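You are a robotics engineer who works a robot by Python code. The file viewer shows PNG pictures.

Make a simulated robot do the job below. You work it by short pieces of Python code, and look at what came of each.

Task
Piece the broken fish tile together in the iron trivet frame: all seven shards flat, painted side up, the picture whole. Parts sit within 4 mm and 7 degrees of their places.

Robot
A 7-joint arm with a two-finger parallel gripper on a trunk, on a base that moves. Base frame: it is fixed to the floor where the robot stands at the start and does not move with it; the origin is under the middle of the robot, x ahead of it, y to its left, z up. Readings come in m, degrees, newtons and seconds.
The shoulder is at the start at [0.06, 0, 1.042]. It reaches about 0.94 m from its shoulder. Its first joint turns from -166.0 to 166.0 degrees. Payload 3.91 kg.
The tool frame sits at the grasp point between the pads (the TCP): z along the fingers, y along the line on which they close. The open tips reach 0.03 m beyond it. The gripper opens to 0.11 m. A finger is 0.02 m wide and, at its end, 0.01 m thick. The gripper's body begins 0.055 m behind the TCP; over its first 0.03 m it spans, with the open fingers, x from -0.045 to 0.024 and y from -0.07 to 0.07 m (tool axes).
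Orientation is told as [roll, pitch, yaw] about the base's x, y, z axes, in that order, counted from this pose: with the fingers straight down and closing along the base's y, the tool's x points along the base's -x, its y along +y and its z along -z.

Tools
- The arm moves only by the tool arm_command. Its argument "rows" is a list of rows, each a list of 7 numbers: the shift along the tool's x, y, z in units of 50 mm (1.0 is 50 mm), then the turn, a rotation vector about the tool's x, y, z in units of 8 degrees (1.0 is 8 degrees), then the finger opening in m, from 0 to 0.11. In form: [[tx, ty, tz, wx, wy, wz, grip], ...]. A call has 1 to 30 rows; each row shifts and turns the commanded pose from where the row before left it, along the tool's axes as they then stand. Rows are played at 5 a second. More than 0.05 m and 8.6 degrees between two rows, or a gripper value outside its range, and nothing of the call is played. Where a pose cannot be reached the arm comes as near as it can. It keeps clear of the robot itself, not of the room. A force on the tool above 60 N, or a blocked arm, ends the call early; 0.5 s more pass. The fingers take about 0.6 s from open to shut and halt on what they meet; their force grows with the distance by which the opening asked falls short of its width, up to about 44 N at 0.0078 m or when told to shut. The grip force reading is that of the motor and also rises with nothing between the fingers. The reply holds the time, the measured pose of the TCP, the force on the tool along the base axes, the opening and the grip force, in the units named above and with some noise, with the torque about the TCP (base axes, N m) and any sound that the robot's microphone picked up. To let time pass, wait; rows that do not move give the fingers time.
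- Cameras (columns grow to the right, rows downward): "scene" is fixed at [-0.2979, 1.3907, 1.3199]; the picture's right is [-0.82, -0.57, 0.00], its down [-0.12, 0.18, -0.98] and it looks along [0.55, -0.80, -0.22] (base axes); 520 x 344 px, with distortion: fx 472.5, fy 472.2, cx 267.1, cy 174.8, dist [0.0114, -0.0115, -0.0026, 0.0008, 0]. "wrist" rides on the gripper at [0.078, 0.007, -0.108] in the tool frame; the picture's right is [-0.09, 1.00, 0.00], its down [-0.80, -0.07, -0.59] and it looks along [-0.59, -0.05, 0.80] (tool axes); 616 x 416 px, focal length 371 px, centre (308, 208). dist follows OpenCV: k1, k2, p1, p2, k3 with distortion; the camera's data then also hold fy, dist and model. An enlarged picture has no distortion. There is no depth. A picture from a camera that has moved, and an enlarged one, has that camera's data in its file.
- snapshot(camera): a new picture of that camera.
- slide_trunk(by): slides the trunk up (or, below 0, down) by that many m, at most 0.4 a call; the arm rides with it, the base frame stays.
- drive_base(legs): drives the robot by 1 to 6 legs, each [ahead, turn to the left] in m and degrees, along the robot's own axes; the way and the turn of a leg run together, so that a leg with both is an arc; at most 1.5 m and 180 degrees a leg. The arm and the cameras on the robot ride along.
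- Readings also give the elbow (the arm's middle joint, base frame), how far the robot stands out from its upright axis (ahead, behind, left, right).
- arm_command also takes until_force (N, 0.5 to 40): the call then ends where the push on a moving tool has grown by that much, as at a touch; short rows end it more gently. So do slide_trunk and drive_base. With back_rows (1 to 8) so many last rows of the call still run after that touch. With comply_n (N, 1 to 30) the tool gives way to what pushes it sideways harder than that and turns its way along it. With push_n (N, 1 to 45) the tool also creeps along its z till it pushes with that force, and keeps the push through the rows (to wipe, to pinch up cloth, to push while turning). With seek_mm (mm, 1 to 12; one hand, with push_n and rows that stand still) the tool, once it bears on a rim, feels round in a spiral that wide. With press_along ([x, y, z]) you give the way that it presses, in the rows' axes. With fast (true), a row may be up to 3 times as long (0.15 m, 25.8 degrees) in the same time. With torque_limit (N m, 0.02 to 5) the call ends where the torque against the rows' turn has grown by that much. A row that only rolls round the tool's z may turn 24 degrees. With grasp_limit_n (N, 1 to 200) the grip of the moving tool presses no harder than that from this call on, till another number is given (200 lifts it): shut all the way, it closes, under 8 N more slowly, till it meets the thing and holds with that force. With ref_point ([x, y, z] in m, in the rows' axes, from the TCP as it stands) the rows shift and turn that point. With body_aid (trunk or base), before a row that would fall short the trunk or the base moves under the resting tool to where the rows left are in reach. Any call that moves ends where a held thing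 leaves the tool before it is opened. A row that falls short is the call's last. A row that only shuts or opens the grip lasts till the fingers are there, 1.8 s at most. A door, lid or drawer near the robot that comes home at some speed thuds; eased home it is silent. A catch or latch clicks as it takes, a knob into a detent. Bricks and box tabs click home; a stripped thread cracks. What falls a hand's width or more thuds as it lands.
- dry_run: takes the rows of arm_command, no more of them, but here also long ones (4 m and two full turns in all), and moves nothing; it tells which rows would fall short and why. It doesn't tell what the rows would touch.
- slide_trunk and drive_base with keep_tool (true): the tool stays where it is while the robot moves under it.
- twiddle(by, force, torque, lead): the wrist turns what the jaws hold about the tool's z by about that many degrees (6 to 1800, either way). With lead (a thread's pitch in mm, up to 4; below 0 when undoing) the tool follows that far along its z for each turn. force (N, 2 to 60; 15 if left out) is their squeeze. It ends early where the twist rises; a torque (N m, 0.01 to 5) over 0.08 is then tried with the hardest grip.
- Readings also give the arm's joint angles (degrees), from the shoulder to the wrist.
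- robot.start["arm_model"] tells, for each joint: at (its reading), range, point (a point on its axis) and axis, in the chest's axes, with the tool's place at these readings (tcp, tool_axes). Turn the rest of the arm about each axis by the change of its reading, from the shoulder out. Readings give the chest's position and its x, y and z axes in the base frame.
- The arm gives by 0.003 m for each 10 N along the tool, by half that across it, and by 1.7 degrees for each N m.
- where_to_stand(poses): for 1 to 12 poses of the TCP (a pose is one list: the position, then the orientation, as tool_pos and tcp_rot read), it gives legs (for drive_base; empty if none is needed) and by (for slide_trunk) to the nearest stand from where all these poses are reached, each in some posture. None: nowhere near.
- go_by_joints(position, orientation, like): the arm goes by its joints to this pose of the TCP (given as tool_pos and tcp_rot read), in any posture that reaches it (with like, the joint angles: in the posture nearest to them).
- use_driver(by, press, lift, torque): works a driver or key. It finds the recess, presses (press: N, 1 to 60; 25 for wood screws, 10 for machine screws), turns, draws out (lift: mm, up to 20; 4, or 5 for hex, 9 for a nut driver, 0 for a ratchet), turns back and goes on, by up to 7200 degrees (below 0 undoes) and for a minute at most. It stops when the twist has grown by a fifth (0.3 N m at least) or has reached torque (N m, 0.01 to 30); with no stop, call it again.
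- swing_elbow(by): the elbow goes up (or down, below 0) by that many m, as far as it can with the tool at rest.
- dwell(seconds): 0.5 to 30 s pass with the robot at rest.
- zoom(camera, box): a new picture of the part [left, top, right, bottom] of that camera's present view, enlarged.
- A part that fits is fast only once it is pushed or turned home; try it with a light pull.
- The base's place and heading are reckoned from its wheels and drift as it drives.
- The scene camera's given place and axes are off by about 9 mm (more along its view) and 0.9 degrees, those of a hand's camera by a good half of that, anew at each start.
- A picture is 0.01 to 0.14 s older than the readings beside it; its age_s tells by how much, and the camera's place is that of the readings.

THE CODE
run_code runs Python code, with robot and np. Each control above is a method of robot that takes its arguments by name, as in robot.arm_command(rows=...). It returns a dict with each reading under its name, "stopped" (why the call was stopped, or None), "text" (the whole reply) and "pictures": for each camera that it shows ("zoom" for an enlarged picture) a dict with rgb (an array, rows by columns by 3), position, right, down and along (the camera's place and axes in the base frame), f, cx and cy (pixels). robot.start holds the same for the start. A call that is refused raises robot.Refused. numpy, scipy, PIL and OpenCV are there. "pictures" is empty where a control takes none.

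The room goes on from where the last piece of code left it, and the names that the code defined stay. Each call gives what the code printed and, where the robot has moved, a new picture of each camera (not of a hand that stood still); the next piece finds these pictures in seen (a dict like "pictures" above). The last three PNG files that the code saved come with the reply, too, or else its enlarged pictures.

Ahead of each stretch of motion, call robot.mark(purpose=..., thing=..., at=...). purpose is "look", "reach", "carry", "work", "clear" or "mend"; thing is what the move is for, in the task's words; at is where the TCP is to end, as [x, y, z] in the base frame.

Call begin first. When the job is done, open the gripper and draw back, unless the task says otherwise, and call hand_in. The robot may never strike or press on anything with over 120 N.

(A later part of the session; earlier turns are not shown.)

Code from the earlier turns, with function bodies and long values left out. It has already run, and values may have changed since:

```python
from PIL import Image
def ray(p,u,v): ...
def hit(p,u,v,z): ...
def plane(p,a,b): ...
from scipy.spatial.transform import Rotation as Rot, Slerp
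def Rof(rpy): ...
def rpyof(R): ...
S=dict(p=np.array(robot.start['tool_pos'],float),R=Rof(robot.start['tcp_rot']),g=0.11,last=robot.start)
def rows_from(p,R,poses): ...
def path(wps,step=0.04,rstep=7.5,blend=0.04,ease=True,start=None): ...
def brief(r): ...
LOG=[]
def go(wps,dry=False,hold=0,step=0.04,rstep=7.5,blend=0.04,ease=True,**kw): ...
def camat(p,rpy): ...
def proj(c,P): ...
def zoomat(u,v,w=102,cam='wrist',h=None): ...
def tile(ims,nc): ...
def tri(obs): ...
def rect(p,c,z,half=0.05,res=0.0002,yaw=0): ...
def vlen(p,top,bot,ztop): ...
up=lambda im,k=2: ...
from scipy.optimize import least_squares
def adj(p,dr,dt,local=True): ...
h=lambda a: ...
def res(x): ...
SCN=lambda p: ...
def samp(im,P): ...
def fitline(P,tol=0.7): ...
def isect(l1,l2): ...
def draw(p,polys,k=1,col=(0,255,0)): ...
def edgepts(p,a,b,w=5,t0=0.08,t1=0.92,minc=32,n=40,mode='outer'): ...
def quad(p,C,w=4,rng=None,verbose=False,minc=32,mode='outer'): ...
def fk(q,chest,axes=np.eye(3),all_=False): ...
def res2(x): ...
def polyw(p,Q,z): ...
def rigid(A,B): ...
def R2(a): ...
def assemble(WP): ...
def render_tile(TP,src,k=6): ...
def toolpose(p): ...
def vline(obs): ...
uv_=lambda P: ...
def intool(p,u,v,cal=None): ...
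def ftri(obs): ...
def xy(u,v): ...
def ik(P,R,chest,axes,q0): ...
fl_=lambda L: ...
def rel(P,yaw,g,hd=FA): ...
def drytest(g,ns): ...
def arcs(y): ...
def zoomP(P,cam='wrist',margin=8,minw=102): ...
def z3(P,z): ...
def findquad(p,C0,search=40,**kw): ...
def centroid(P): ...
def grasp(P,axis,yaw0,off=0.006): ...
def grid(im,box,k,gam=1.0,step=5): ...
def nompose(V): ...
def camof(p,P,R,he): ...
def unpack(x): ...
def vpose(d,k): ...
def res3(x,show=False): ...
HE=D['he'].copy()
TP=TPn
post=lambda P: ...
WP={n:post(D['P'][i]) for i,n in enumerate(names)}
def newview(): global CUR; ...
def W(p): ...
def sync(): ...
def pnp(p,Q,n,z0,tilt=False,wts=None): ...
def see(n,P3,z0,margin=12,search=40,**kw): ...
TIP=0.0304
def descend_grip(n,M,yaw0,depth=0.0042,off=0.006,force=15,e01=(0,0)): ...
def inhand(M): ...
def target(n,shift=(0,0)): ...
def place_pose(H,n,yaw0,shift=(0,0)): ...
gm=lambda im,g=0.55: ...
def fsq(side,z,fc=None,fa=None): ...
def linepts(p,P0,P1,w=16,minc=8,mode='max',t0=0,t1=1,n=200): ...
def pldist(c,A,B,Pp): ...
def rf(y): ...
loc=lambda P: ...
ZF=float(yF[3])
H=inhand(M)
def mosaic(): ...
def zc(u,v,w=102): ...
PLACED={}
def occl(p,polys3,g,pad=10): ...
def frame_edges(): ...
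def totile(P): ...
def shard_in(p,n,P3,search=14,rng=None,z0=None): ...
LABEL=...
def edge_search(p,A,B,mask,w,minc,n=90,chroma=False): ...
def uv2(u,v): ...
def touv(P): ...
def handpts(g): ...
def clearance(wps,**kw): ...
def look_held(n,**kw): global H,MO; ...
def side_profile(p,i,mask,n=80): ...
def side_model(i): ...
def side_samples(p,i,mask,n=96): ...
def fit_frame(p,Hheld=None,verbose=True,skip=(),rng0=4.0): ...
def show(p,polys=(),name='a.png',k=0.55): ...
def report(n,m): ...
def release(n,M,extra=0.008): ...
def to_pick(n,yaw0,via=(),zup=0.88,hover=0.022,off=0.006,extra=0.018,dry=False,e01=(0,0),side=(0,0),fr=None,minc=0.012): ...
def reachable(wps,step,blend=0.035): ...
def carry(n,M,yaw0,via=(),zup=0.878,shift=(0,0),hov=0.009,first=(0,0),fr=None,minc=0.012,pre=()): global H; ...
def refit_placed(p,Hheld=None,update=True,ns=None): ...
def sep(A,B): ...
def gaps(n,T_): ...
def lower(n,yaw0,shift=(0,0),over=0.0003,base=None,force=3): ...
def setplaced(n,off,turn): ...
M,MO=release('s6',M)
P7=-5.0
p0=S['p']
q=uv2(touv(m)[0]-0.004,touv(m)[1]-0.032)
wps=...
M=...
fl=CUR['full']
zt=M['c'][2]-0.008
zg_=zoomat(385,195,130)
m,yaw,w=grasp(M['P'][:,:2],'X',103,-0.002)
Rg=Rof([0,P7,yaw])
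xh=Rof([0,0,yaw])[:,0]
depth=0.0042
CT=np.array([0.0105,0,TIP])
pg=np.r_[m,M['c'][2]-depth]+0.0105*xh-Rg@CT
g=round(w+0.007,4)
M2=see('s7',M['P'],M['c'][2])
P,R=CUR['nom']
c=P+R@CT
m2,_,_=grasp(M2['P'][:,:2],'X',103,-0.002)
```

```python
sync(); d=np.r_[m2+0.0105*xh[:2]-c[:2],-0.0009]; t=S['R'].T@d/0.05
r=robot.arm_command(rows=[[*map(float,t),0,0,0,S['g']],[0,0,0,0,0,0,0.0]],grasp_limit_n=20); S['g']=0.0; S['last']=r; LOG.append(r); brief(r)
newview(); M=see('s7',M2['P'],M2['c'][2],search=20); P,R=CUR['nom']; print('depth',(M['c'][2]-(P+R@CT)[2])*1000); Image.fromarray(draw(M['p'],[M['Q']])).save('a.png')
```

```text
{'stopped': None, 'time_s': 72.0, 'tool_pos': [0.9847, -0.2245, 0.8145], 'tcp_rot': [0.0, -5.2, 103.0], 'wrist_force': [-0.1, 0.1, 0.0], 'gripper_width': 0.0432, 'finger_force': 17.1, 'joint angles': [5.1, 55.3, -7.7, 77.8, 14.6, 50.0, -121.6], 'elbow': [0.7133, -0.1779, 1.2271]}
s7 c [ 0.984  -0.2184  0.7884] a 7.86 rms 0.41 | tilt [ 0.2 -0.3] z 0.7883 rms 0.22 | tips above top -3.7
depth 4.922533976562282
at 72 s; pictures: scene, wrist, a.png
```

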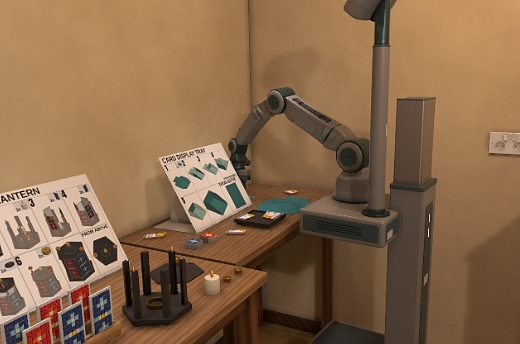

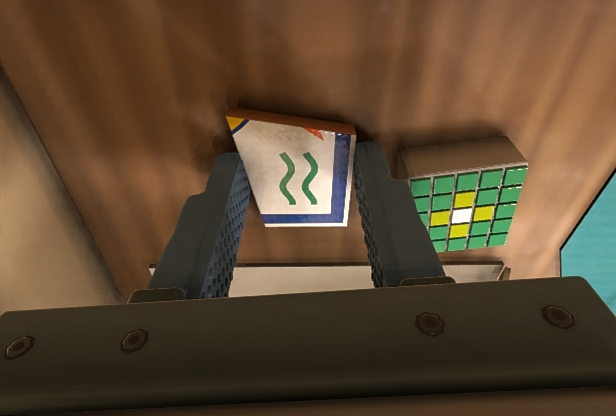

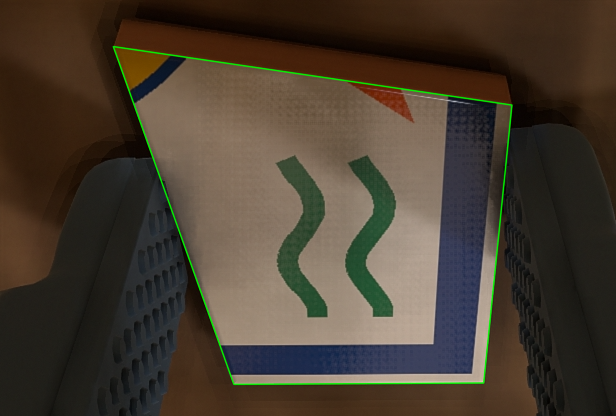

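```python
PIT=P7
def place_pose(H,n,yaw0,shift=(0,0)):
    a,t=rigid((H@Rof([0,PIT,0]).T)[:,:2],target(n,shift)); yaw=np.degrees(a); yaw+=360*np.round((yaw0-yaw)/360); return t,yaw
def below():
    Rg=Rof([0,PIT,0]); return -(H@Rg.T)[:,2].mean(), max(-(Rg@[s*0.0105,0,TIP])[2] for s in(-1,1))   # shard top, lowest tip, below the TCP
def carry(n,M,yaw0,via=(),zup=0.878,shift=(0,0),hov=0.009,first=(0,0),fr=None,minc=0.012,pre=()):
    global H
    sync(); H=inhand(M); t,yaw=place_pose(H,n,yaw0,shift); p0=S['p'].copy(); y0=S['e'][2]
    pts=[p0[:2]+first]+[np.array(v) for v in via]+[t]; s=np.r_[0,np.cumsum(np.linalg.norm(np.diff(pts,axis=0),axis=1))]; s=s/s[-1] if fr is None else np.array(fr)
    zh=ZF+0.0036+hov+0.004+below()[0]
    wps=list(pre)+[([*q,zup],[0,PIT,y0+(yaw-y0)*si],0) for q,si in zip(pts,s)]+[([*t,zh],[0,PIT,yaw],0)]
    cl=clearance(wps); print('to',t,round(yaw,1),round(zh,4),cl)
    if min(cl.values())<minc or not reachable(wps,0.035): print('NOT moving'); return M
    robot.mark(purpose='carry',thing=LABEL[n],at=[float(t[0]),float(t[1]),0.832])
    r=go(wps,step=0.035,blend=0.035); return look_held(n)
def lower(n,yaw0,shift=(0,0),over=0.0003,base=None,force=3):
    sync(); t,yaw=place_pose(H,n,yaw0,shift); bs,bt=below()
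    zp=max((ZF if base is None else base)+over+bt,ZF+0.0036+bs); print('move',((np.r_[t,zp]-S['p'])*1000).round(2),round(yaw-S['e'][2],2),'depth',round((bt-bs)*1000,2),'planned gaps',gaps(n,TP[n]+shift))
    z1=min(S['p'][2]-0.001,ZF+0.0036+0.008+0.0025+bs)
    wps=([([*t,z1],[0,PIT,yaw],0)] if z1>zp+0.002 else [])+[([*t,zp],[0,PIT,yaw],0)]
    r=go(wps,step=0.004,blend=0.0015,until_force=force); M=look_held(n); refit_placed(MO,H,update=False); print('gaps',gaps(n,totile(M['t']['P']))); return M
sync(); u0,v0=touv(S['p'])
M=carry('s7',M,101,via=[uv2(0.76,-0.39)],first=uv2(u0-0.01,v0-0.04)-S['p'][:2],pre=[([*uv2(u0,v0-0.004),0.848],[0,PIT,S['e'][2]],0)],shift=(0.1,-0.2),minc=0.01)
refit_placed(MO,H,update=False)
```

```text
to [0.65151258 0.03042376] 101.6 0.8447 {'card': 0.018, 'wall': 0.051}
{'stopped': None, 'time_s': 76.6, 'tool_pos': [0.6527, 0.0301, 0.8436], 'tcp_rot': [0.2, -5.0, 101.4], 'wrist_force': [0.0, 0.6, 0.6], 'gripper_width': 0.0432, 'finger_force': 16.9, 'joint angles': [-29.3, 23.5, 0.2, 140.6, 18.5, 15.2, -89.1], 'elbow': [0.5422, -0.0543, 1.3733]}
frame fit d(mm) [ 0.11 -0.95  0.34] deg [-0.01  0.02  0.11] sd [0.15 0.3  0.22] [(0, 0.1), (0, 0.1), (0, -0.0), (0, -0.1), (1, -0.2), (1, 0.0), (1, 0.2), (2, 0.1), (2, -0.0), (2, -0.1)]
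s7 off [ 0.98 -1.22] turn -0.04 top over rim 16.74 tilt [ 0.2 -0.1] rms 0.32 0.2 [[-65.2, 17.7], [-17.8, 9.7], [-28.0, 64.9], [-65.1, 64.9]]
slip mm 0.3 tips over rim 12.6 rpy [  0.2   -5.   101.51]
  placed s3 off [0.3 0. ] turn -0.26 [(0, 34, -1.0), (1, 44, -0.2), (2, 50, -1.6), (3, 47, 0.0)]
  placed s6 off [-0.25 -1.12] turn -0.13 [(1, 50, -0.5), (2, 49, 0.1), (3, 39, -0.4)]
at 77 s; pictures: scene, wrist, a.png
```

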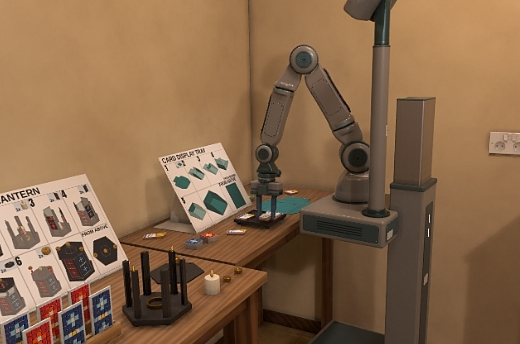

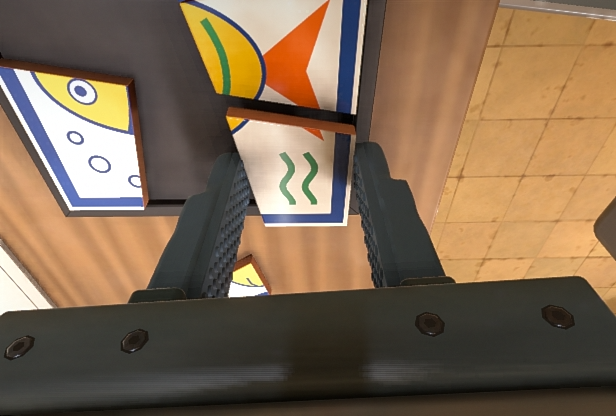

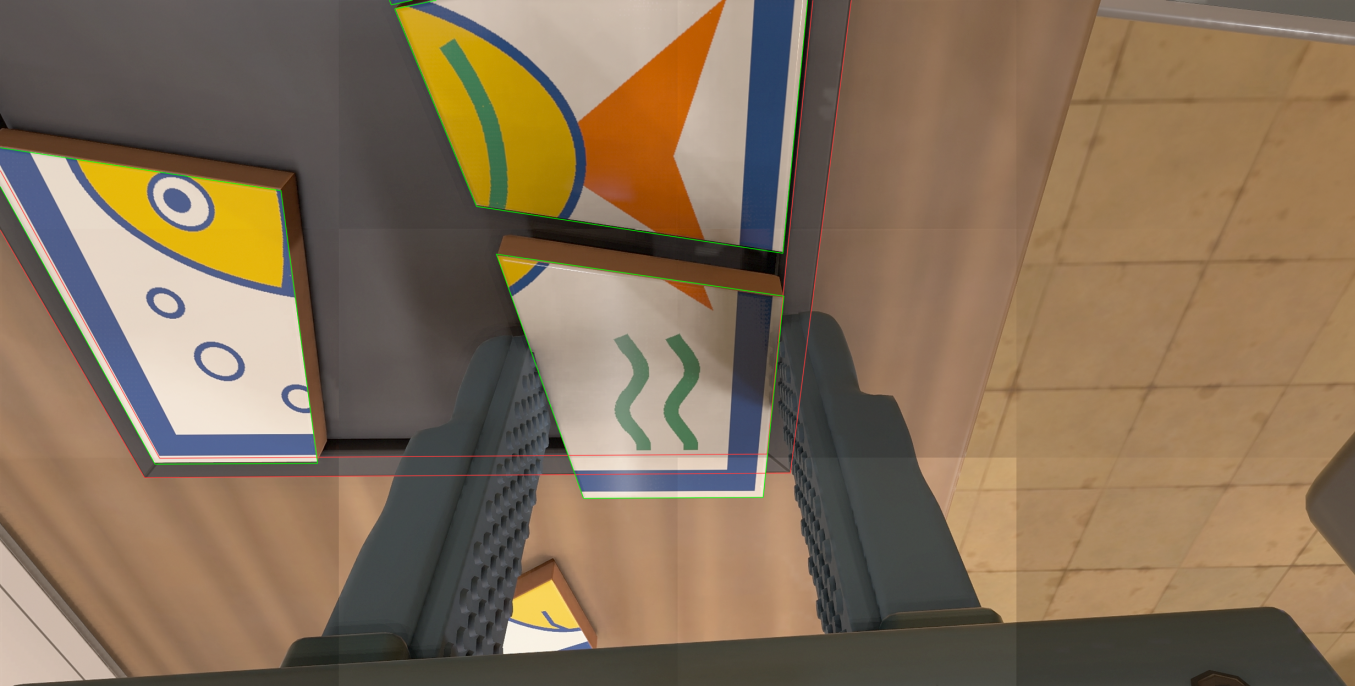

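```python
M=lower('s7',101,shift=(0.15,-0.4))
```

```text
move [ -1.     0.71 -11.5 ] 0.06 depth 4.95 planned gaps {'s6': 2.01, 'L': 0.53, 'T': 0.77}
{'stopped': None, 'time_s': 78.1, 'tool_pos': [0.6514, 0.031, 0.8328], 'tcp_rot': [-0.2, -5.2, 101.5], 'wrist_force': [0.4, -0.1, -0.5], 'gripper_width': 0.0432, 'finger_force': 17.3, 'joint angles': [-27.8, 25.5, 2.0, 141.1, 19.3, 12.2, -90.0], 'elbow': [0.5529, -0.0505, 1.3683]}
frame fit d(mm) [ 0.21 -3.26  3.11] deg [-0.07  0.04  0.  ] sd [0.1  0.31 0.24] [(0, 0.1), (0, 0.0), (0, -0.1), (1, -0.1), (1, -0.1), (1, -0.0), (1, 0.2), (2, 0.4), (2, 0.1), (2, -0.6)]
s7 off [ 0.6  -3.35] turn -0.07 top over rim 7.99 tilt [ 0.1 -0.4] rms 0.58 0.31 [[-65.6, 15.6], [-18.2, 7.6], [-28.3, 62.7], [-65.5, 62.8]]
slip mm 0.3 tips over rim 3.98 rpy [ -0.22  -5.13 101.54]
  placed s3 off [-0.22 -0.28] turn -0.25 [(2, 47, -0.1), (3, 38, 0.0)]
  placed s6 off [-0.02 -0.84] turn -0.14 [(3, 44, -0.0)]
gaps {'s6': -0.86, 'L': 0.95, 'T': 3.69}
at 78 s; pictures: scene, wrist, a.png
```

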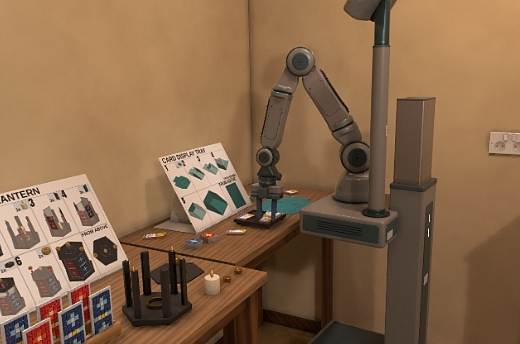

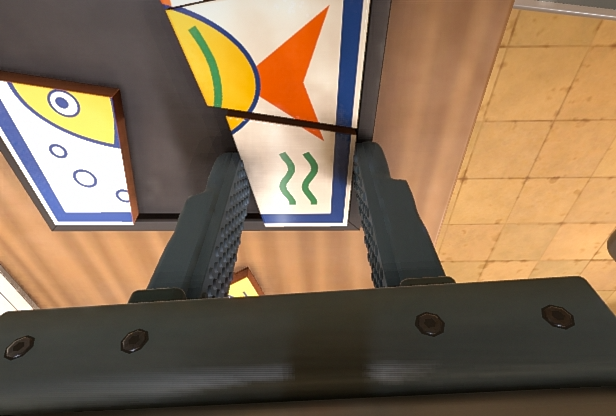

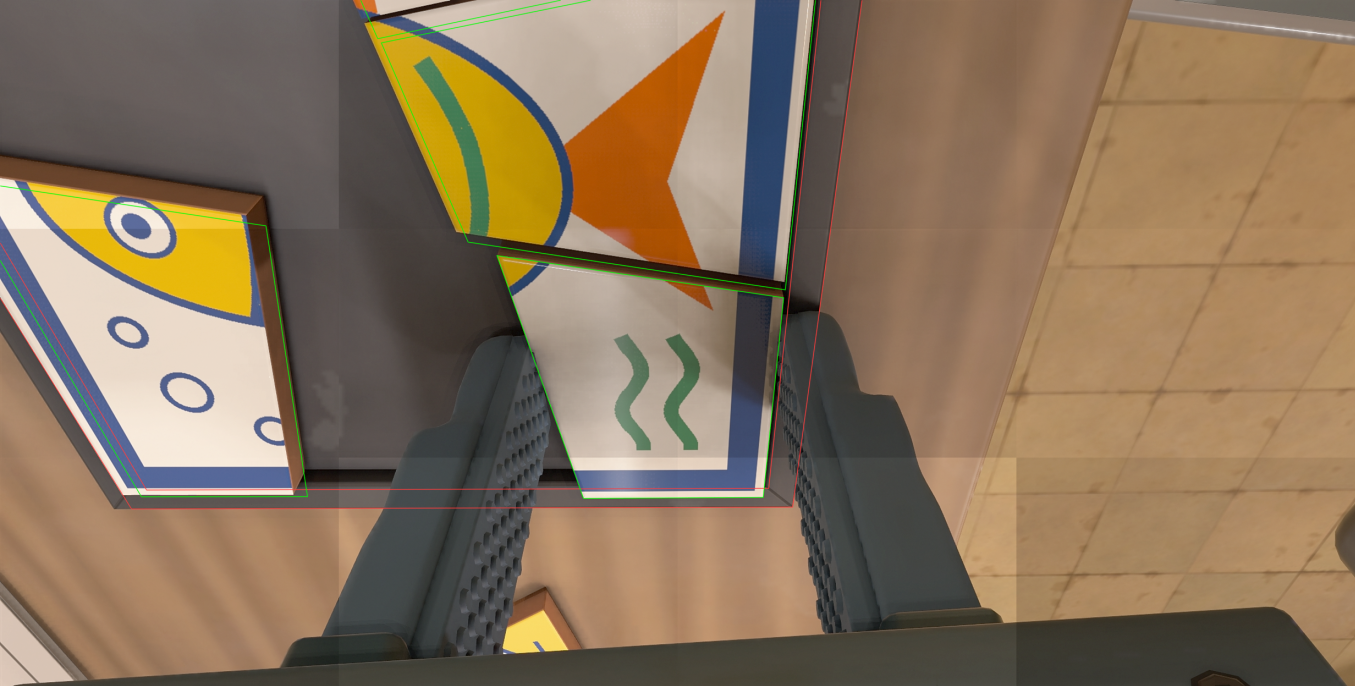

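```python
def fit_all(p,Hheld=None,skip=(),rng0=2.0,exclude=()):
    """frame fit first, then polish the hand's pose on the seated shards' edges as well"""
    fit_frame(p,Hheld,skip=skip,rng0=rng0)
    P0,R0_=CUR['raw']; fobs_=CUR['obs']
    for w in (7,3):
        P,R=CUR['nom']; c=W(p); mask=occl(p,[P+Hheld@R.T] if Hheld is not None else [],S['last']['gripper_width'],pad=16); Hh,Ww=mask.shape; so=[]
        for n,X in PLACED.items():
            if n in exclude: continue
            uv=proj(c,X)
            for i in range(4):
                Pp=edgepts(p,uv[i],uv[(i+1)%4],w,0.05,0.95,32,50,mode='outer')
                if len(Pp): Pp=Pp[mask[np.clip(Pp[:,1].astype(int),0,Hh-1),np.clip(Pp[:,0].astype(int),0,Ww-1)]==0]
                if len(Pp)>=10:
                    Pp=fitline(Pp,0.6)[2]
                    if len(Pp)>=10: so.append((n,i,X[i],X[(i+1)%4],Pp))
        pose=lambda y:(P0+y[:3],Rot.from_rotvec(y[3:]).as_matrix()@R0_)
        def f(y):
            c=camof(p,*pose(y),HE)
            return np.concatenate([pldist(c,A,B,Pp)*w_*1.5 for w_,i,A,B,Pp in fobs_]+[[np.mean(pldist(c,A,B,Pp))*0.6] for n,i,A,B,Pp in so]+[y/np.r_[0.003,0.003,0.001,0.0025,0.0025,0.01]])
        y0=np.r_[P-P0,Rot.from_matrix(R@R0_.T).as_rotvec()]; s=least_squares(f,y0,x_scale=0.001,loss='soft_l1'); CUR['nom']=pose(s.x)
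    c=W(p); print('all fit d(mm)',(s.x[:3]*1000).round(2),[(n,i,round(float(np.mean(pldist(c,A,B,Pp))),1)) for n,i,A,B,Pp in so])
def look_held(n,**kw):
    global MO,H
    newview(); MO=mosaic(); fit_all(MO,H,**kw); P,R=CUR['nom']; M=shard_in(MO,n,P+H@R.T,search=0); report(n,M)
    H2=inhand(M); print('slip mm',np.abs(H2-H).max().round(4)*1000,'tips over rim',round((P[2]-below()[1]-ZF)*1000,2),'rpy',rpyof(R).round(2)); H=H2
    show(MO,[M['Q']]+[proj(W(MO),P_) for P_ in PLACED.values()]); return M
setplaced('s3',(0.28,0.0),-0.25); setplaced('s6',(-0.26,-0.92),-0.08)
print(S['last']['time_s'],S['last']['tool_pos'],S['last']['gripper_width'])
M=look_held('s7',skip=(2,)); print(gaps('s7',totile(M['t']['P'])))
```

```text
78.1 [0.6514, 0.031, 0.8328] 0.0432
frame fit d(mm) [-0.8  -0.32 -0.01] deg [0.   0.05 0.01] sd [0.31 0.94 0.95] [(0, 0.3), (0, -0.1), (0, -0.1), (1, 0.0), (1, -0.2), (1, 0.1), (1, 0.1)]
all fit d(mm) [-0.86 -0.15 -0.15] [('s3', 0, 0.9), ('s3', 1, 0.0), ('s3', 2, -1.0), ('s3', 3, -0.4), ('s6', 0, -0.5), ('s6', 1, -0.2), ('s6', 3, -0.7)]
s7 off [-0.14 -0.12] turn -0.01 top over rim 4.74 tilt [ 0.1 -0.4] rms 0.56 0.31 [[-66.3, 18.8], [-18.9, 10.8], [-29.1, 66.0], [-66.2, 66.0]]
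slip mm 0.0 tips over rim -0.07 rpy [ -0.2   -5.17 101.59]
{'s6': 2.32, 'L': 0.24, 'T': 0.49}
at 78 s; pictures: a.png
```

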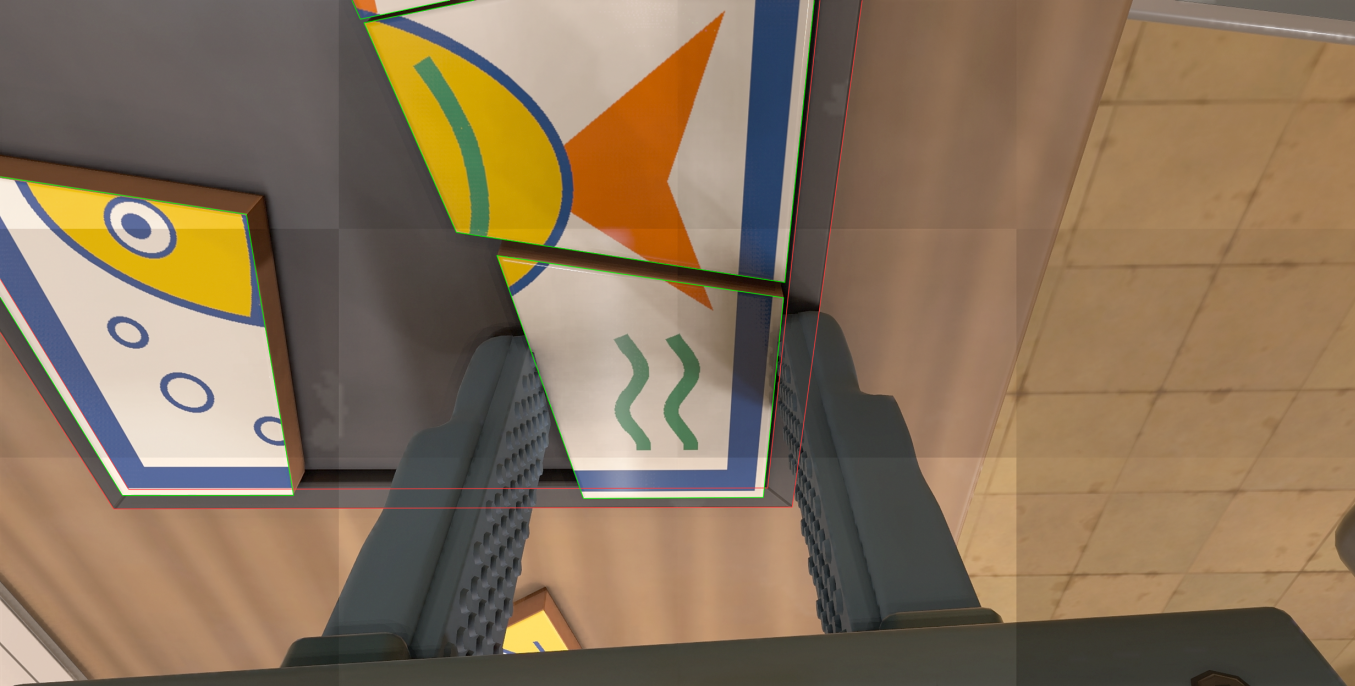

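```python
def release(n,M,extra=0.008,**kw):
    g=round(S['last']['gripper_width']+extra,4)
    robot.mark(purpose='clear',thing=LABEL[n],at=[float(S['p'][0]),float(S['p'][1]),0.88])
    r=robot.arm_command(rows=[[0,0,0,0,0,0,g]]); S['g']=g; S['last']=r; LOG.append(r); brief(r)
    newview(); MO=mosaic(); P3=z3(M['t']['P'][:,:2],ZF+0.0036); PLACED[n]=P3; fit_all(MO,exclude=(n,),**kw)
    m=shard_in(MO,n,P3,search=0); report(n,m); refit_placed(MO,ns=[n]); print('gaps',gaps(n,totile(PLACED[n])))
    show(MO,[proj(W(MO),P_) for P_ in PLACED.values()]); return m,MO
M,MO=release('s7',M,skip=(2,))
```

```text
{'stopped': None, 'time_s': 78.7, 'tool_pos': [0.6515, 0.0311, 0.8328], 'tcp_rot': [-0.2, -5.2, 101.5], 'wrist_force': [0.1, 0.2, -0.1], 'gripper_width': 0.0514, 'finger_force': 0.0, 'joint angles': [-27.9, 25.5, 2.0, 141.0, 19.3, 12.2, -90.0], 'elbow': [0.5529, -0.0505, 1.3683]}
frame fit d(mm) [-0.76 -0.29 -0.  ] deg [0.01 0.08 0.05] sd [0.31 0.94 0.95] [(0, 0.1), (0, 0.2), (0, -0.2), (0, -0.1), (1, -0.1), (1, -0.1), (1, -0.0), (1, 0.2)]
all fit d(mm) [-0.85  0.01 -0.23] [('s3', 0, 0.4), ('s3', 1, -0.3), ('s3', 2, -1.0), ('s3', 3, -0.1), ('s6', 1, -0.1), ('s6', 2, -0.2), ('s6', 3, -0.8)]
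s7 off [-0.04 -0.01] turn -0.11 top over rim 3.38 tilt [ 0.1 -0.3] rms 0.52 0.38 [[-66.2, 19.0], [-18.9, 10.9], [-28.9, 66.1], [-66.1, 66.2]]
  placed s7 off [-0.02 -0.18] turn -0.05 [(0, 37, -0.2), (1, 50, -0.2), (2, 50, -0.2), (3, 50, -0.1)]
gaps {'s6': 2.26, 'L': 0.33, 'T': 0.53}
at 79 s; pictures: scene, wrist, a.png
```

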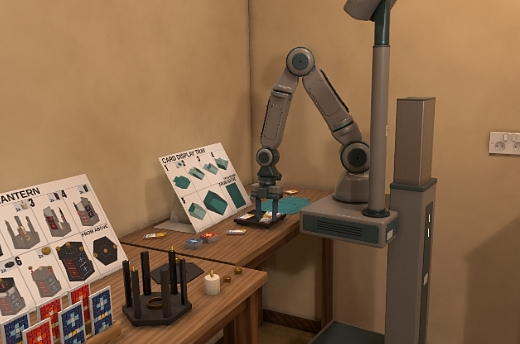

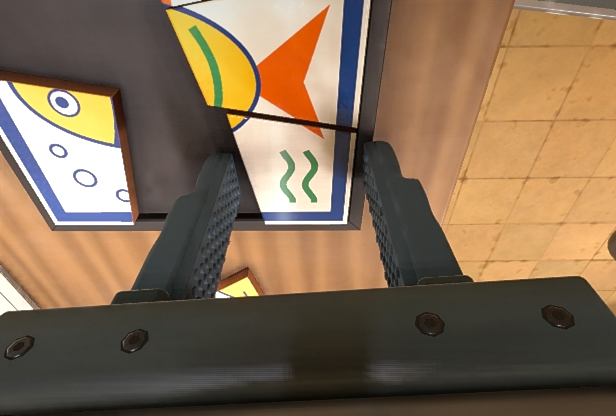

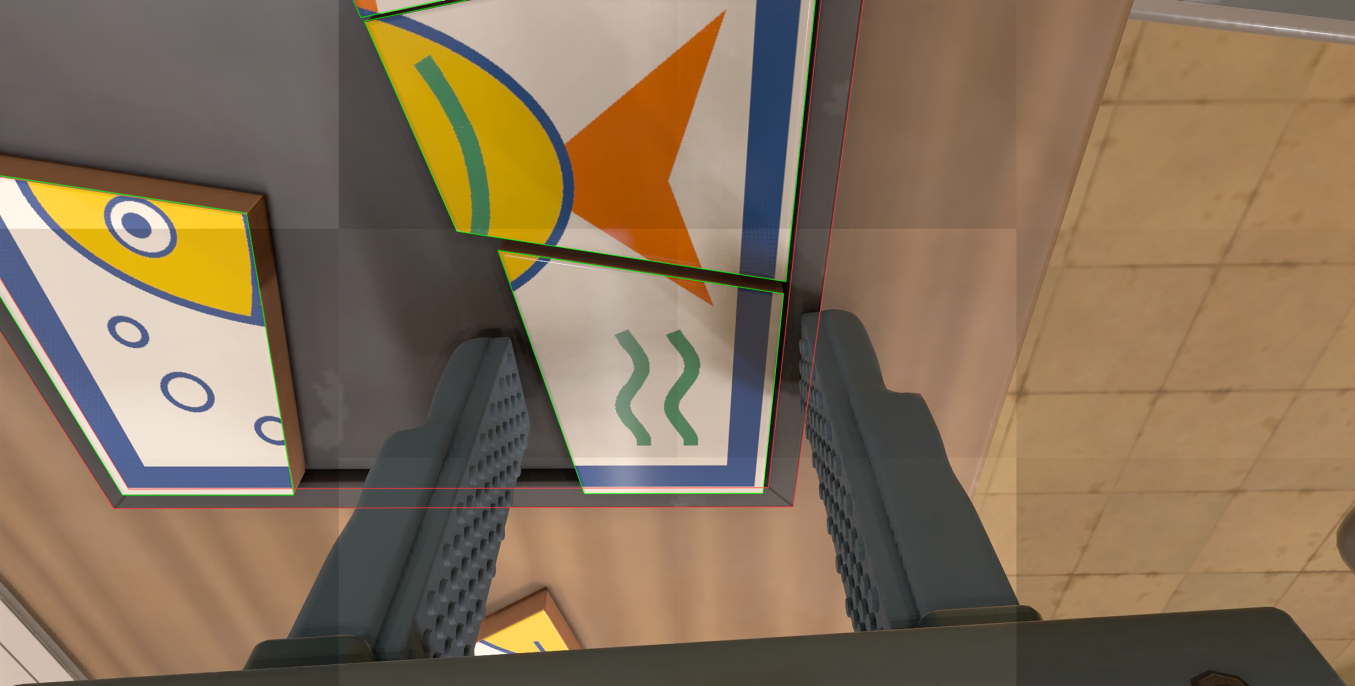

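```python
PIT=0.0
M=to_pick('s1',37,zup=0.868,hover=0.02)
```

```text
to [0.69468929 0.16312778] 36.7 0.05 {'card': 0.087, 'wall': 0.298}
{'stopped': None, 'time_s': 81.4, 'tool_pos': [0.6948, 0.1645, 0.8393], 'tcp_rot': [-0.4, -0.2, 36.8], 'wrist_force': [-0.4, -0.9, -0.5], 'gripper_width': 0.0501, 'finger_force': 0.0, 'joint angles': [-65.3, 36.7, -25.7, 118.1, 29.2, 31.3, -17.4], 'elbow': [0.5007, 0.0788, 1.327]}
s1 c [0.692  0.1626 0.7893] a 121.61 rms 0.09 | tilt [ 0.  -0.1] z 0.7892 rms 0.05 | tips above top 20.06
at 81 s; pictures: scene, wrist, a.png
```

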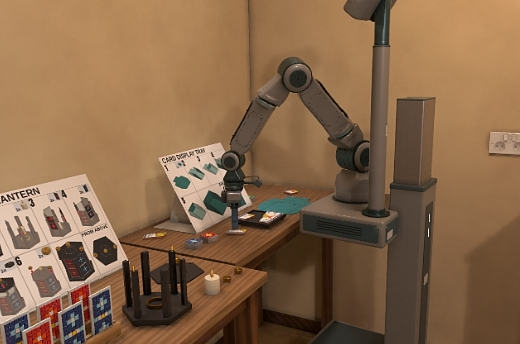

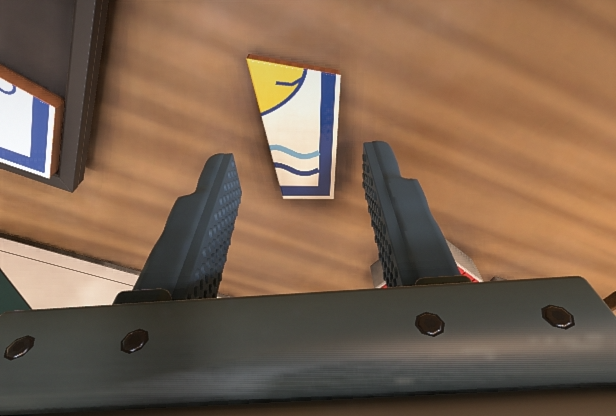

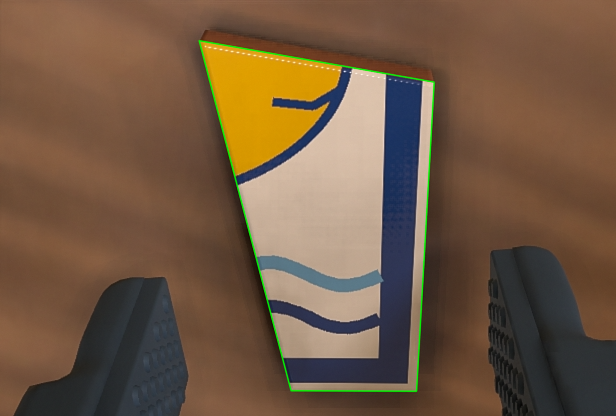

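```python
M,ok=descend_grip('s1',M,37,depth=0.0038)
```

```text
{'stopped': None, 'time_s': 82.9, 'tool_pos': [0.6936, 0.1644, 0.8171], 'tcp_rot': [0.1, -0.1, 36.3], 'wrist_force': [-0.2, -0.2, 0.4], 'gripper_width': 0.0501, 'finger_force': 0.1, 'joint angles': [-63.8, 39.5, -24.1, 118.0, 32.8, 28.8, -20.3], 'elbow': [0.5101, 0.09, 1.313]}
s1 c [0.691  0.1623 0.7895] a 121.58 rms 0.17 | tilt [-0.2 -0.2] z 0.7895 rms 0.08 | tips above top -2.38
xy err [-0.01  0.74] depth 2.78
NOT closing
at 83 s; pictures: scene, wrist, a.png
```

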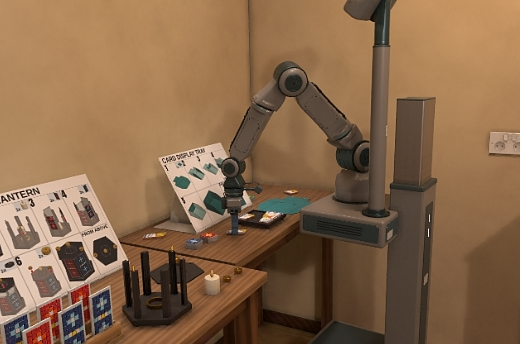

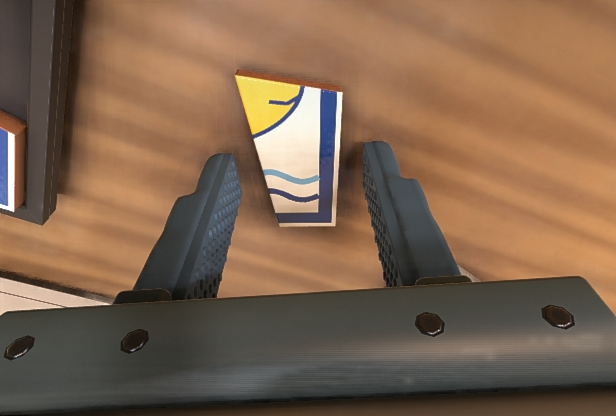

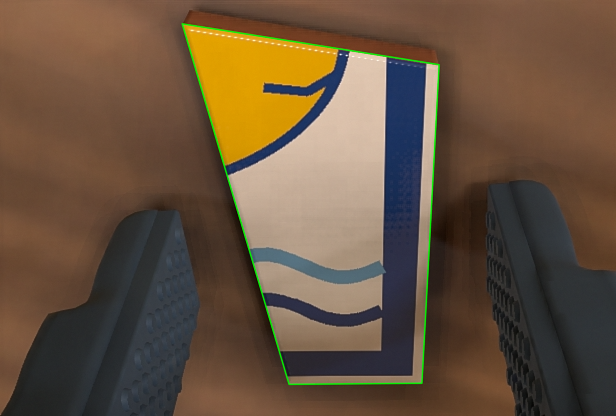

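```python
def close_with(n,M,dz,force=15):
    sync(); t=S['R'].T@np.array([0,0,dz])/0.05
    r=robot.arm_command(rows=[[*map(float,t),0,0,0,S['g']],[0,0,0,0,0,0,0.0]],grasp_limit_n=force); S['g']=0.0; S['last']=r; LOG.append(r); brief(r)
    newview(); M=see(n,M['P'],M['c'][2],search=20); Image.fromarray(draw(M['p'],[M['Q']])).save('a.png'); return M
M=close_with('s1',M,-0.0008)
```

```text
{'stopped': None, 'time_s': 84.8, 'tool_pos': [0.6958, 0.1651, 0.8154], 'tcp_rot': [0.0, 0.4, 36.3], 'wrist_force': [0.6, -0.2, 0.2], 'gripper_width': 0.0309, 'finger_force': 12.4, 'joint angles': [-63.8, 40.0, -24.1, 117.4, 32.6, 29.5, -20.0], 'elbow': [0.5133, 0.0919, 1.3129]}
s1 c [0.6922 0.1627 0.7897] a 121.56 rms 0.16 | tilt [-0.  -0.2] z 0.7896 rms 0.11 | tips above top -3.62
at 85 s; pictures: scene, wrist, a.png
```

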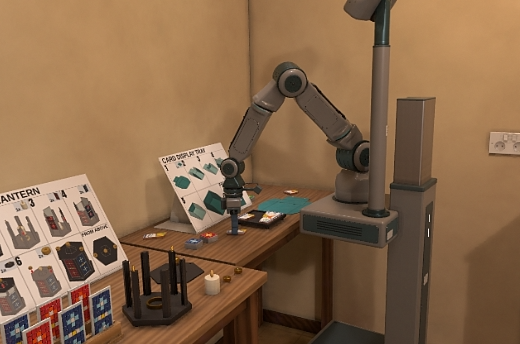

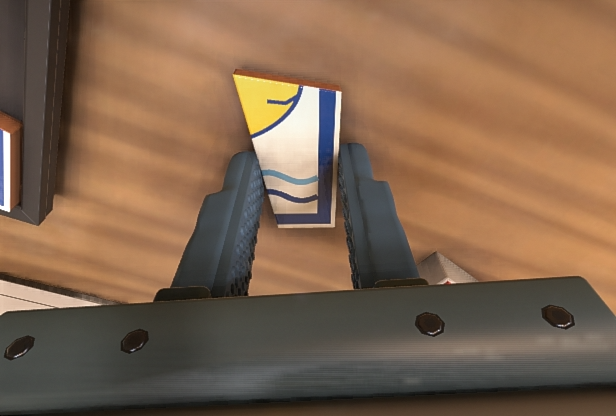

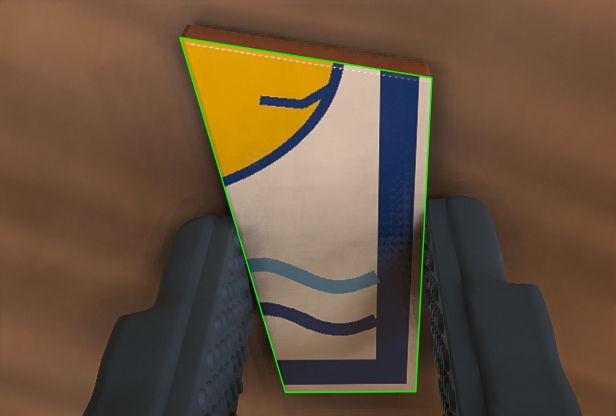

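```python
M=carry('s1',M,-78,zup=0.866,shift=(-0.1,0.25)); refit_placed(MO,H,update=False)
```

```text
to [ 0.75430379 -0.03017805] -78.9 0.8448 {'card': 0.046, 'wall': 0.261}
{'stopped': None, 'time_s': 88.9, 'tool_pos': [0.7524, -0.0303, 0.8432], 'tcp_rot': [0.2, 0.1, -78.7], 'wrist_force': [-0.1, 0.3, -0.4], 'gripper_width': 0.0309, 'finger_force': 11.9, 'joint angles': [-59.3, 41.8, -51.5, 127.8, 57.6, 38.3, 44.6], 'elbow': [0.5403, 0.0755, 1.3088]}
frame fit d(mm) [ 0.65 -1.14 -0.09] deg [-0.   -0.03  0.12] sd [0.13 0.29 0.27] [(0, 0.0), (0, -0.0), (2, 0.1), (2, 0.0), (2, -0.1), (3, -0.1), (3, -0.1), (3, 0.1), (3, 0.1)]
all fit d(mm) [ 0.71 -0.77 -0.27] [('s4', 0, 1.4), ('s4', 1, -2.6), ('s4', 2, -0.4), ('s4', 3, 2.6), ('s3', 0, -0.7), ('s3', 1, -2.7), ('s6', 0, 0.7), ('s6', 1, -0.2), ('s6', 2, -1.4), ('s6', 3, 0.3), ('s7', 0, 0.9)]
s1 off [-0.71 -0.89] turn 0.24 top over rim 15.21 tilt [-0.7 -0.1] rms 0.91 0.17 [[40.3, -67.1], [65.5, -66.9], [65.3, -5.8], [27.8, 0.2]]
slip mm 0.1 tips over rim 11.23 rpy [  0.07  -0.2  -78.64]
  placed s4 off [-0.6   0.26] turn -0.08 [(0, 40, 3.2), (1, 41, -0.1), (2, 47, 2.4), (3, 50, -0.5)]
  placed s3 off [0.06 0.1 ] turn -0.28 [(0, 38, -0.0), (1, 12, -0.0)]
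  placed s6 off [-0.27 -1.02] turn -0.12 [(0, 47, -0.2), (1, 50, 0.1), (2, 32, -0.2), (3, 14, 0.1)]
  placed s7 off [-0.04 -0.26] turn 0.0 [(0, 33, 0.0)]
at 89 s; pictures: scene, wrist, a.png
```

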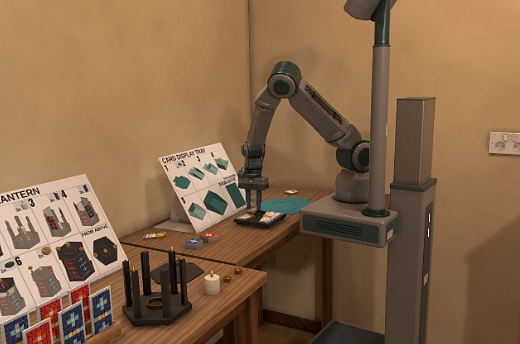

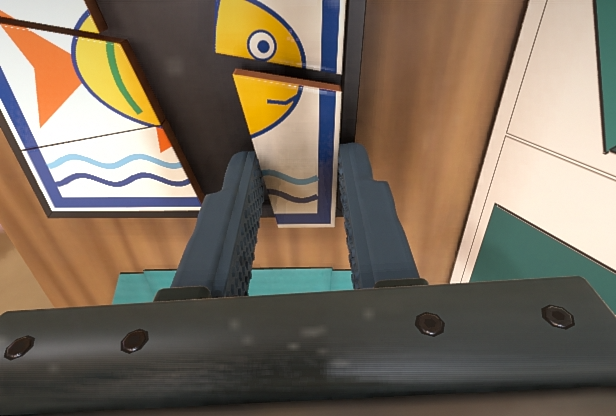

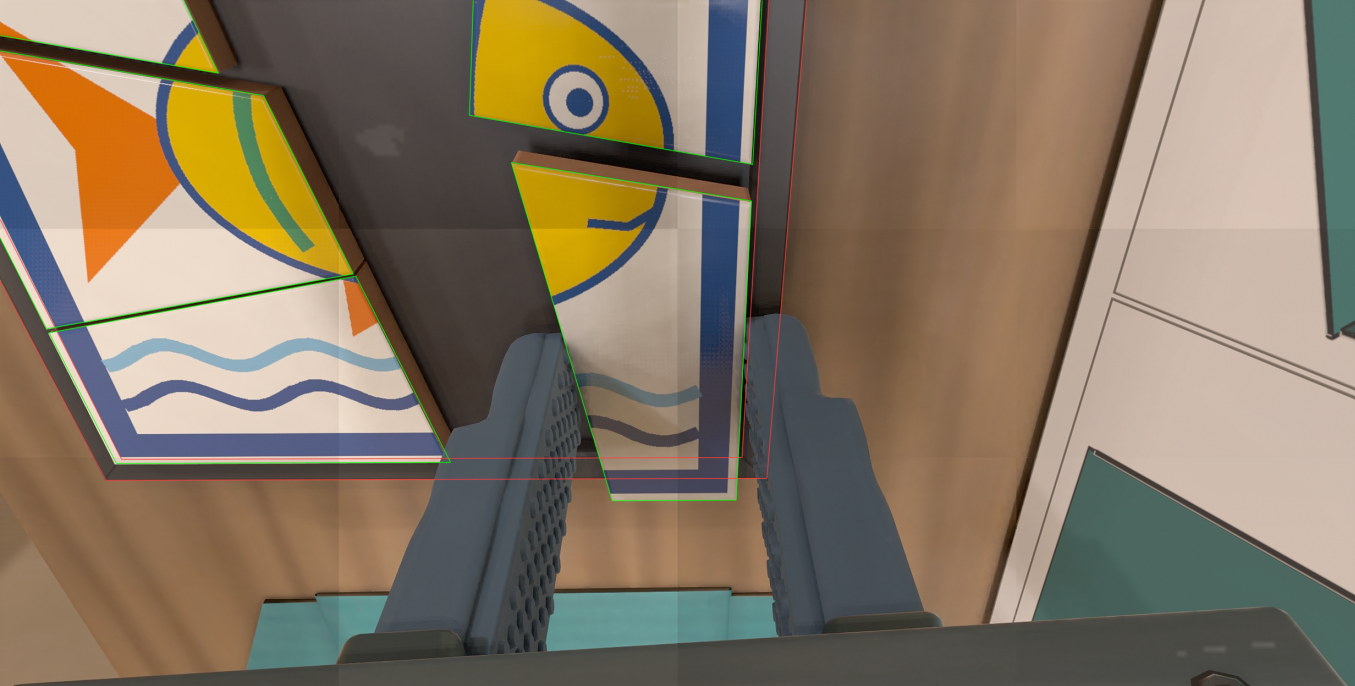

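```python
M=lower('s1',-79,shift=(-0.1,0.3))
```

```text
move [  0.51   1.16 -10.93] -0.25 depth 4.0 planned gaps {'s3': 1.22, 'R': 0.48, 'B': 0.67}
{'stopped': None, 'time_s': 90.4, 'tool_pos': [0.7553, -0.0301, 0.8306], 'tcp_rot': [-0.1, 0.5, -79.0], 'wrist_force': [-0.4, -0.1, -0.7], 'gripper_width': 0.0309, 'finger_force': 11.7, 'joint angles': [-57.5, 42.9, -49.5, 127.5, 59.5, 37.7, 43.3], 'elbow': [0.5521, 0.072, 1.3039]}
frame fit d(mm) [ 0.03 -0.84  0.25] deg [-0.   -0.03 -0.08] sd [0.09 0.27 0.29] [(0, 0.0), (2, 0.1), (2, 0.0), (2, -0.1), (3, -0.0), (3, -0.1), (3, 0.0), (3, 0.1)]
all fit d(mm) [ 0.06 -0.45  0.09] [('s4', 0, 1.5), ('s4', 1, -2.8), ('s4', 2, -0.2), ('s4', 3, 2.7), ('s3', 1, -2.7), ('s6', 0, 0.5), ('s6', 1, 0.7), ('s6', 2, -1.1), ('s7', 0, 0.4)]
s1 off [ 0.41 -0.15] turn -0.3 top over rim 3.65 tilt [-0.3  0.1] rms 0.37 0.04 [[41.1, -66.2], [66.3, -66.3], [66.7, -5.3], [29.3, 1.2]]
slip mm 0.2 tips over rim -0.29 rpy [ -0.16   0.1  -79.18]
  placed s4 off [-0.6   0.22] turn 0.33 [(0, 43, 3.2), (1, 41, 0.0), (2, 31, 2.2), (3, 50, -0.4)]
  placed s3 off [0.09 0.03] turn -0.32 [(0, 10, -0.0), (1, 14, -0.0)]
  placed s6 off [-0.17 -1.  ] turn -0.19 [(0, 47, -0.3), (1, 50, 0.1), (2, 25, -0.3)]
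  placed s7 off [ 0.24 -0.25] turn -0.06 [(0, 25, 0.0), (1, 8, 0.0)]
gaps {'s3': 1.58, 'R': -0.18, 'B': 0.19}
at 90 s; pictures: scene, wrist, a.png
```

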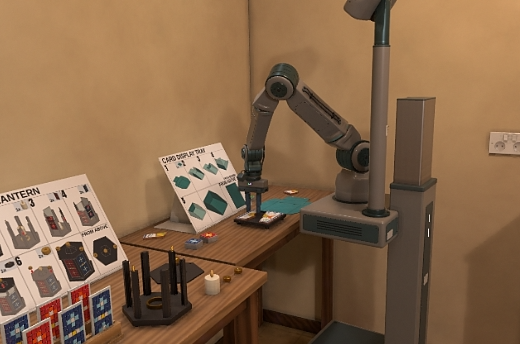

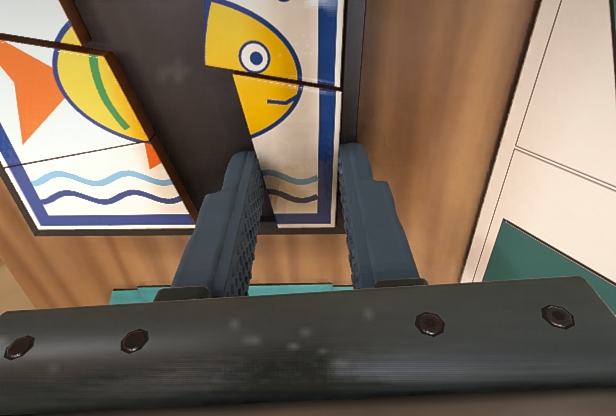

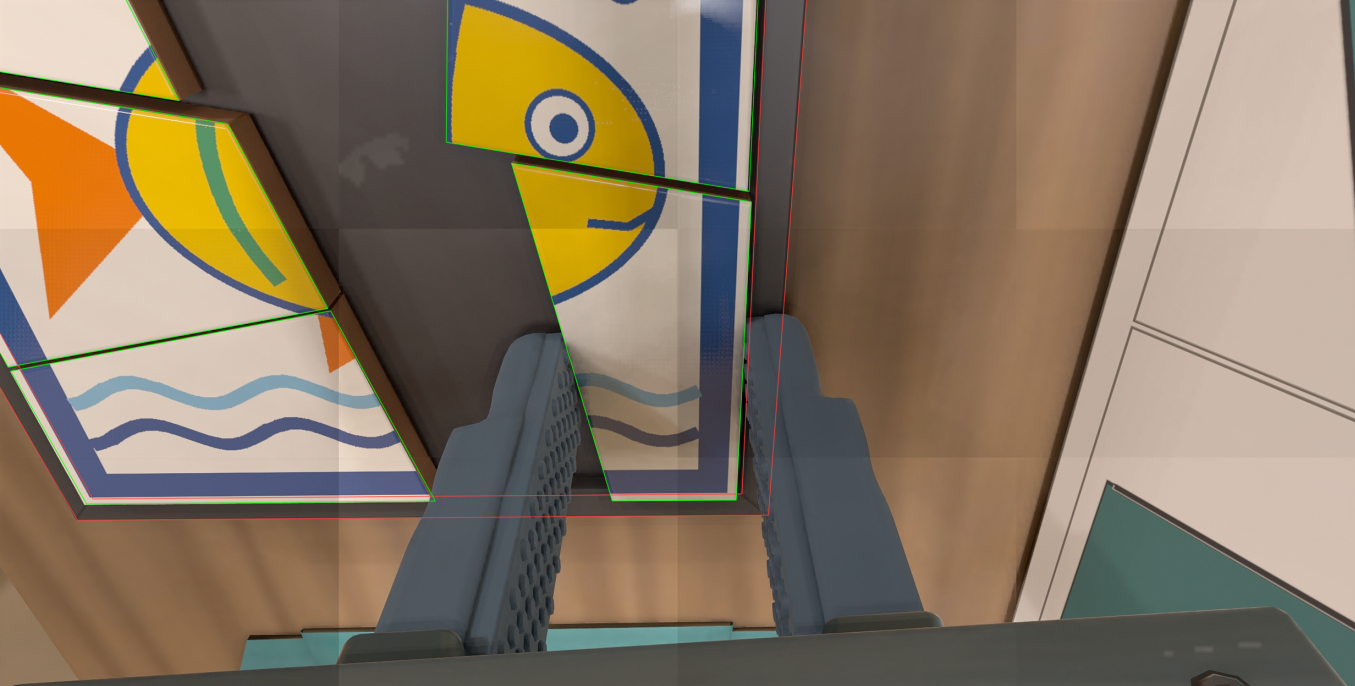

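```python
M,MO=release('s1',M)
def footprint(n,axis,off,extra=0.003):
    m,yaw,w=grasp(TP[n]/1000,axis,0,off); d=np.array([np.cos(np.radians(yaw)),np.sin(np.radians(yaw))]); nn=np.array([-d[1],d[0]]); out=[]
    for sg in (-1,1):
        F_=np.array([m+a*0.0105*d+sg*b*nn for a,b in ((-1,w/2-0.0005),(1,w/2-0.0005),(1,w/2+extra+0.0105),(-1,w/2+extra+0.0105))])*1000
        if sg<0: F_=F_[::-1]
        out.append({k:round(float(sep(F_,totile(v))),1) for k,v in PLACED.items() if sep(F_,totile(v))<10})
    return out
for off in (0.006,0.0,-0.002,-0.004,-0.006): print(off,footprint('s5','Y',off))
```

```text
{'stopped': None, 'time_s': 90.9, 'tool_pos': [0.7554, -0.0299, 0.8304], 'tcp_rot': [-0.1, 0.5, -79.0], 'wrist_force': [-0.2, 0.0, -0.3], 'gripper_width': 0.0392, 'finger_force': 0.1, 'joint angles': [-57.5, 43.0, -49.5, 127.5, 59.6, 37.6, 43.4], 'elbow': [0.5521, 0.072, 1.3039]}
frame fit d(mm) [ 0.04 -0.76  0.3 ] deg [-0.01 -0.05 -0.03] sd [0.09 0.26 0.29] [(0, 0.0), (2, 0.1), (2, 0.2), (2, -0.3), (3, -0.1), (3, -0.1), (3, 0.1), (3, 0.1)]
all fit d(mm) [ 0.08 -0.41  0.11] [('s4', 0, 1.5), ('s4', 1, -2.5), ('s4', 2, -0.2), ('s4', 3, 2.6), ('s3', 0, -0.2), ('s3', 1, -2.8), ('s6', 0, 0.6), ('s6', 1, 0.7), ('s6', 2, -1.1), ('s7', 0, 0.4)]
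s1 off [0.4  0.01] turn -0.28 top over rim 3.44 tilt [-0.5 -0.1] rms 0.67 0.06 [[41.1, -66.1], [66.3, -66.1], [66.7, -5.1], [29.2, 1.3]]
  placed s1 off [0.41 0.08] turn -0.42 [(0, 50, 1.1), (1, 50, -0.3), (2, 38, 0.7), (3, 48, -0.2)]
gaps {'s3': 1.29, 'R': -0.24, 'B': 0.38}
0.006 [{'s6': -8.7, 's7': 1.1}, {}]
0.0 [{'s6': -3.2, 's7': 7.1}, {}]
-0.002 [{'s3': 8.8, 's6': -1.3, 's7': 9.1}, {}]
-0.004 [{'s3': 6.8, 's6': 0.5}, {}]
-0.006 [{'s3': 4.8, 's6': 2.4}, {}]
at 91 s; pictures: scene, wrist, a.png
```

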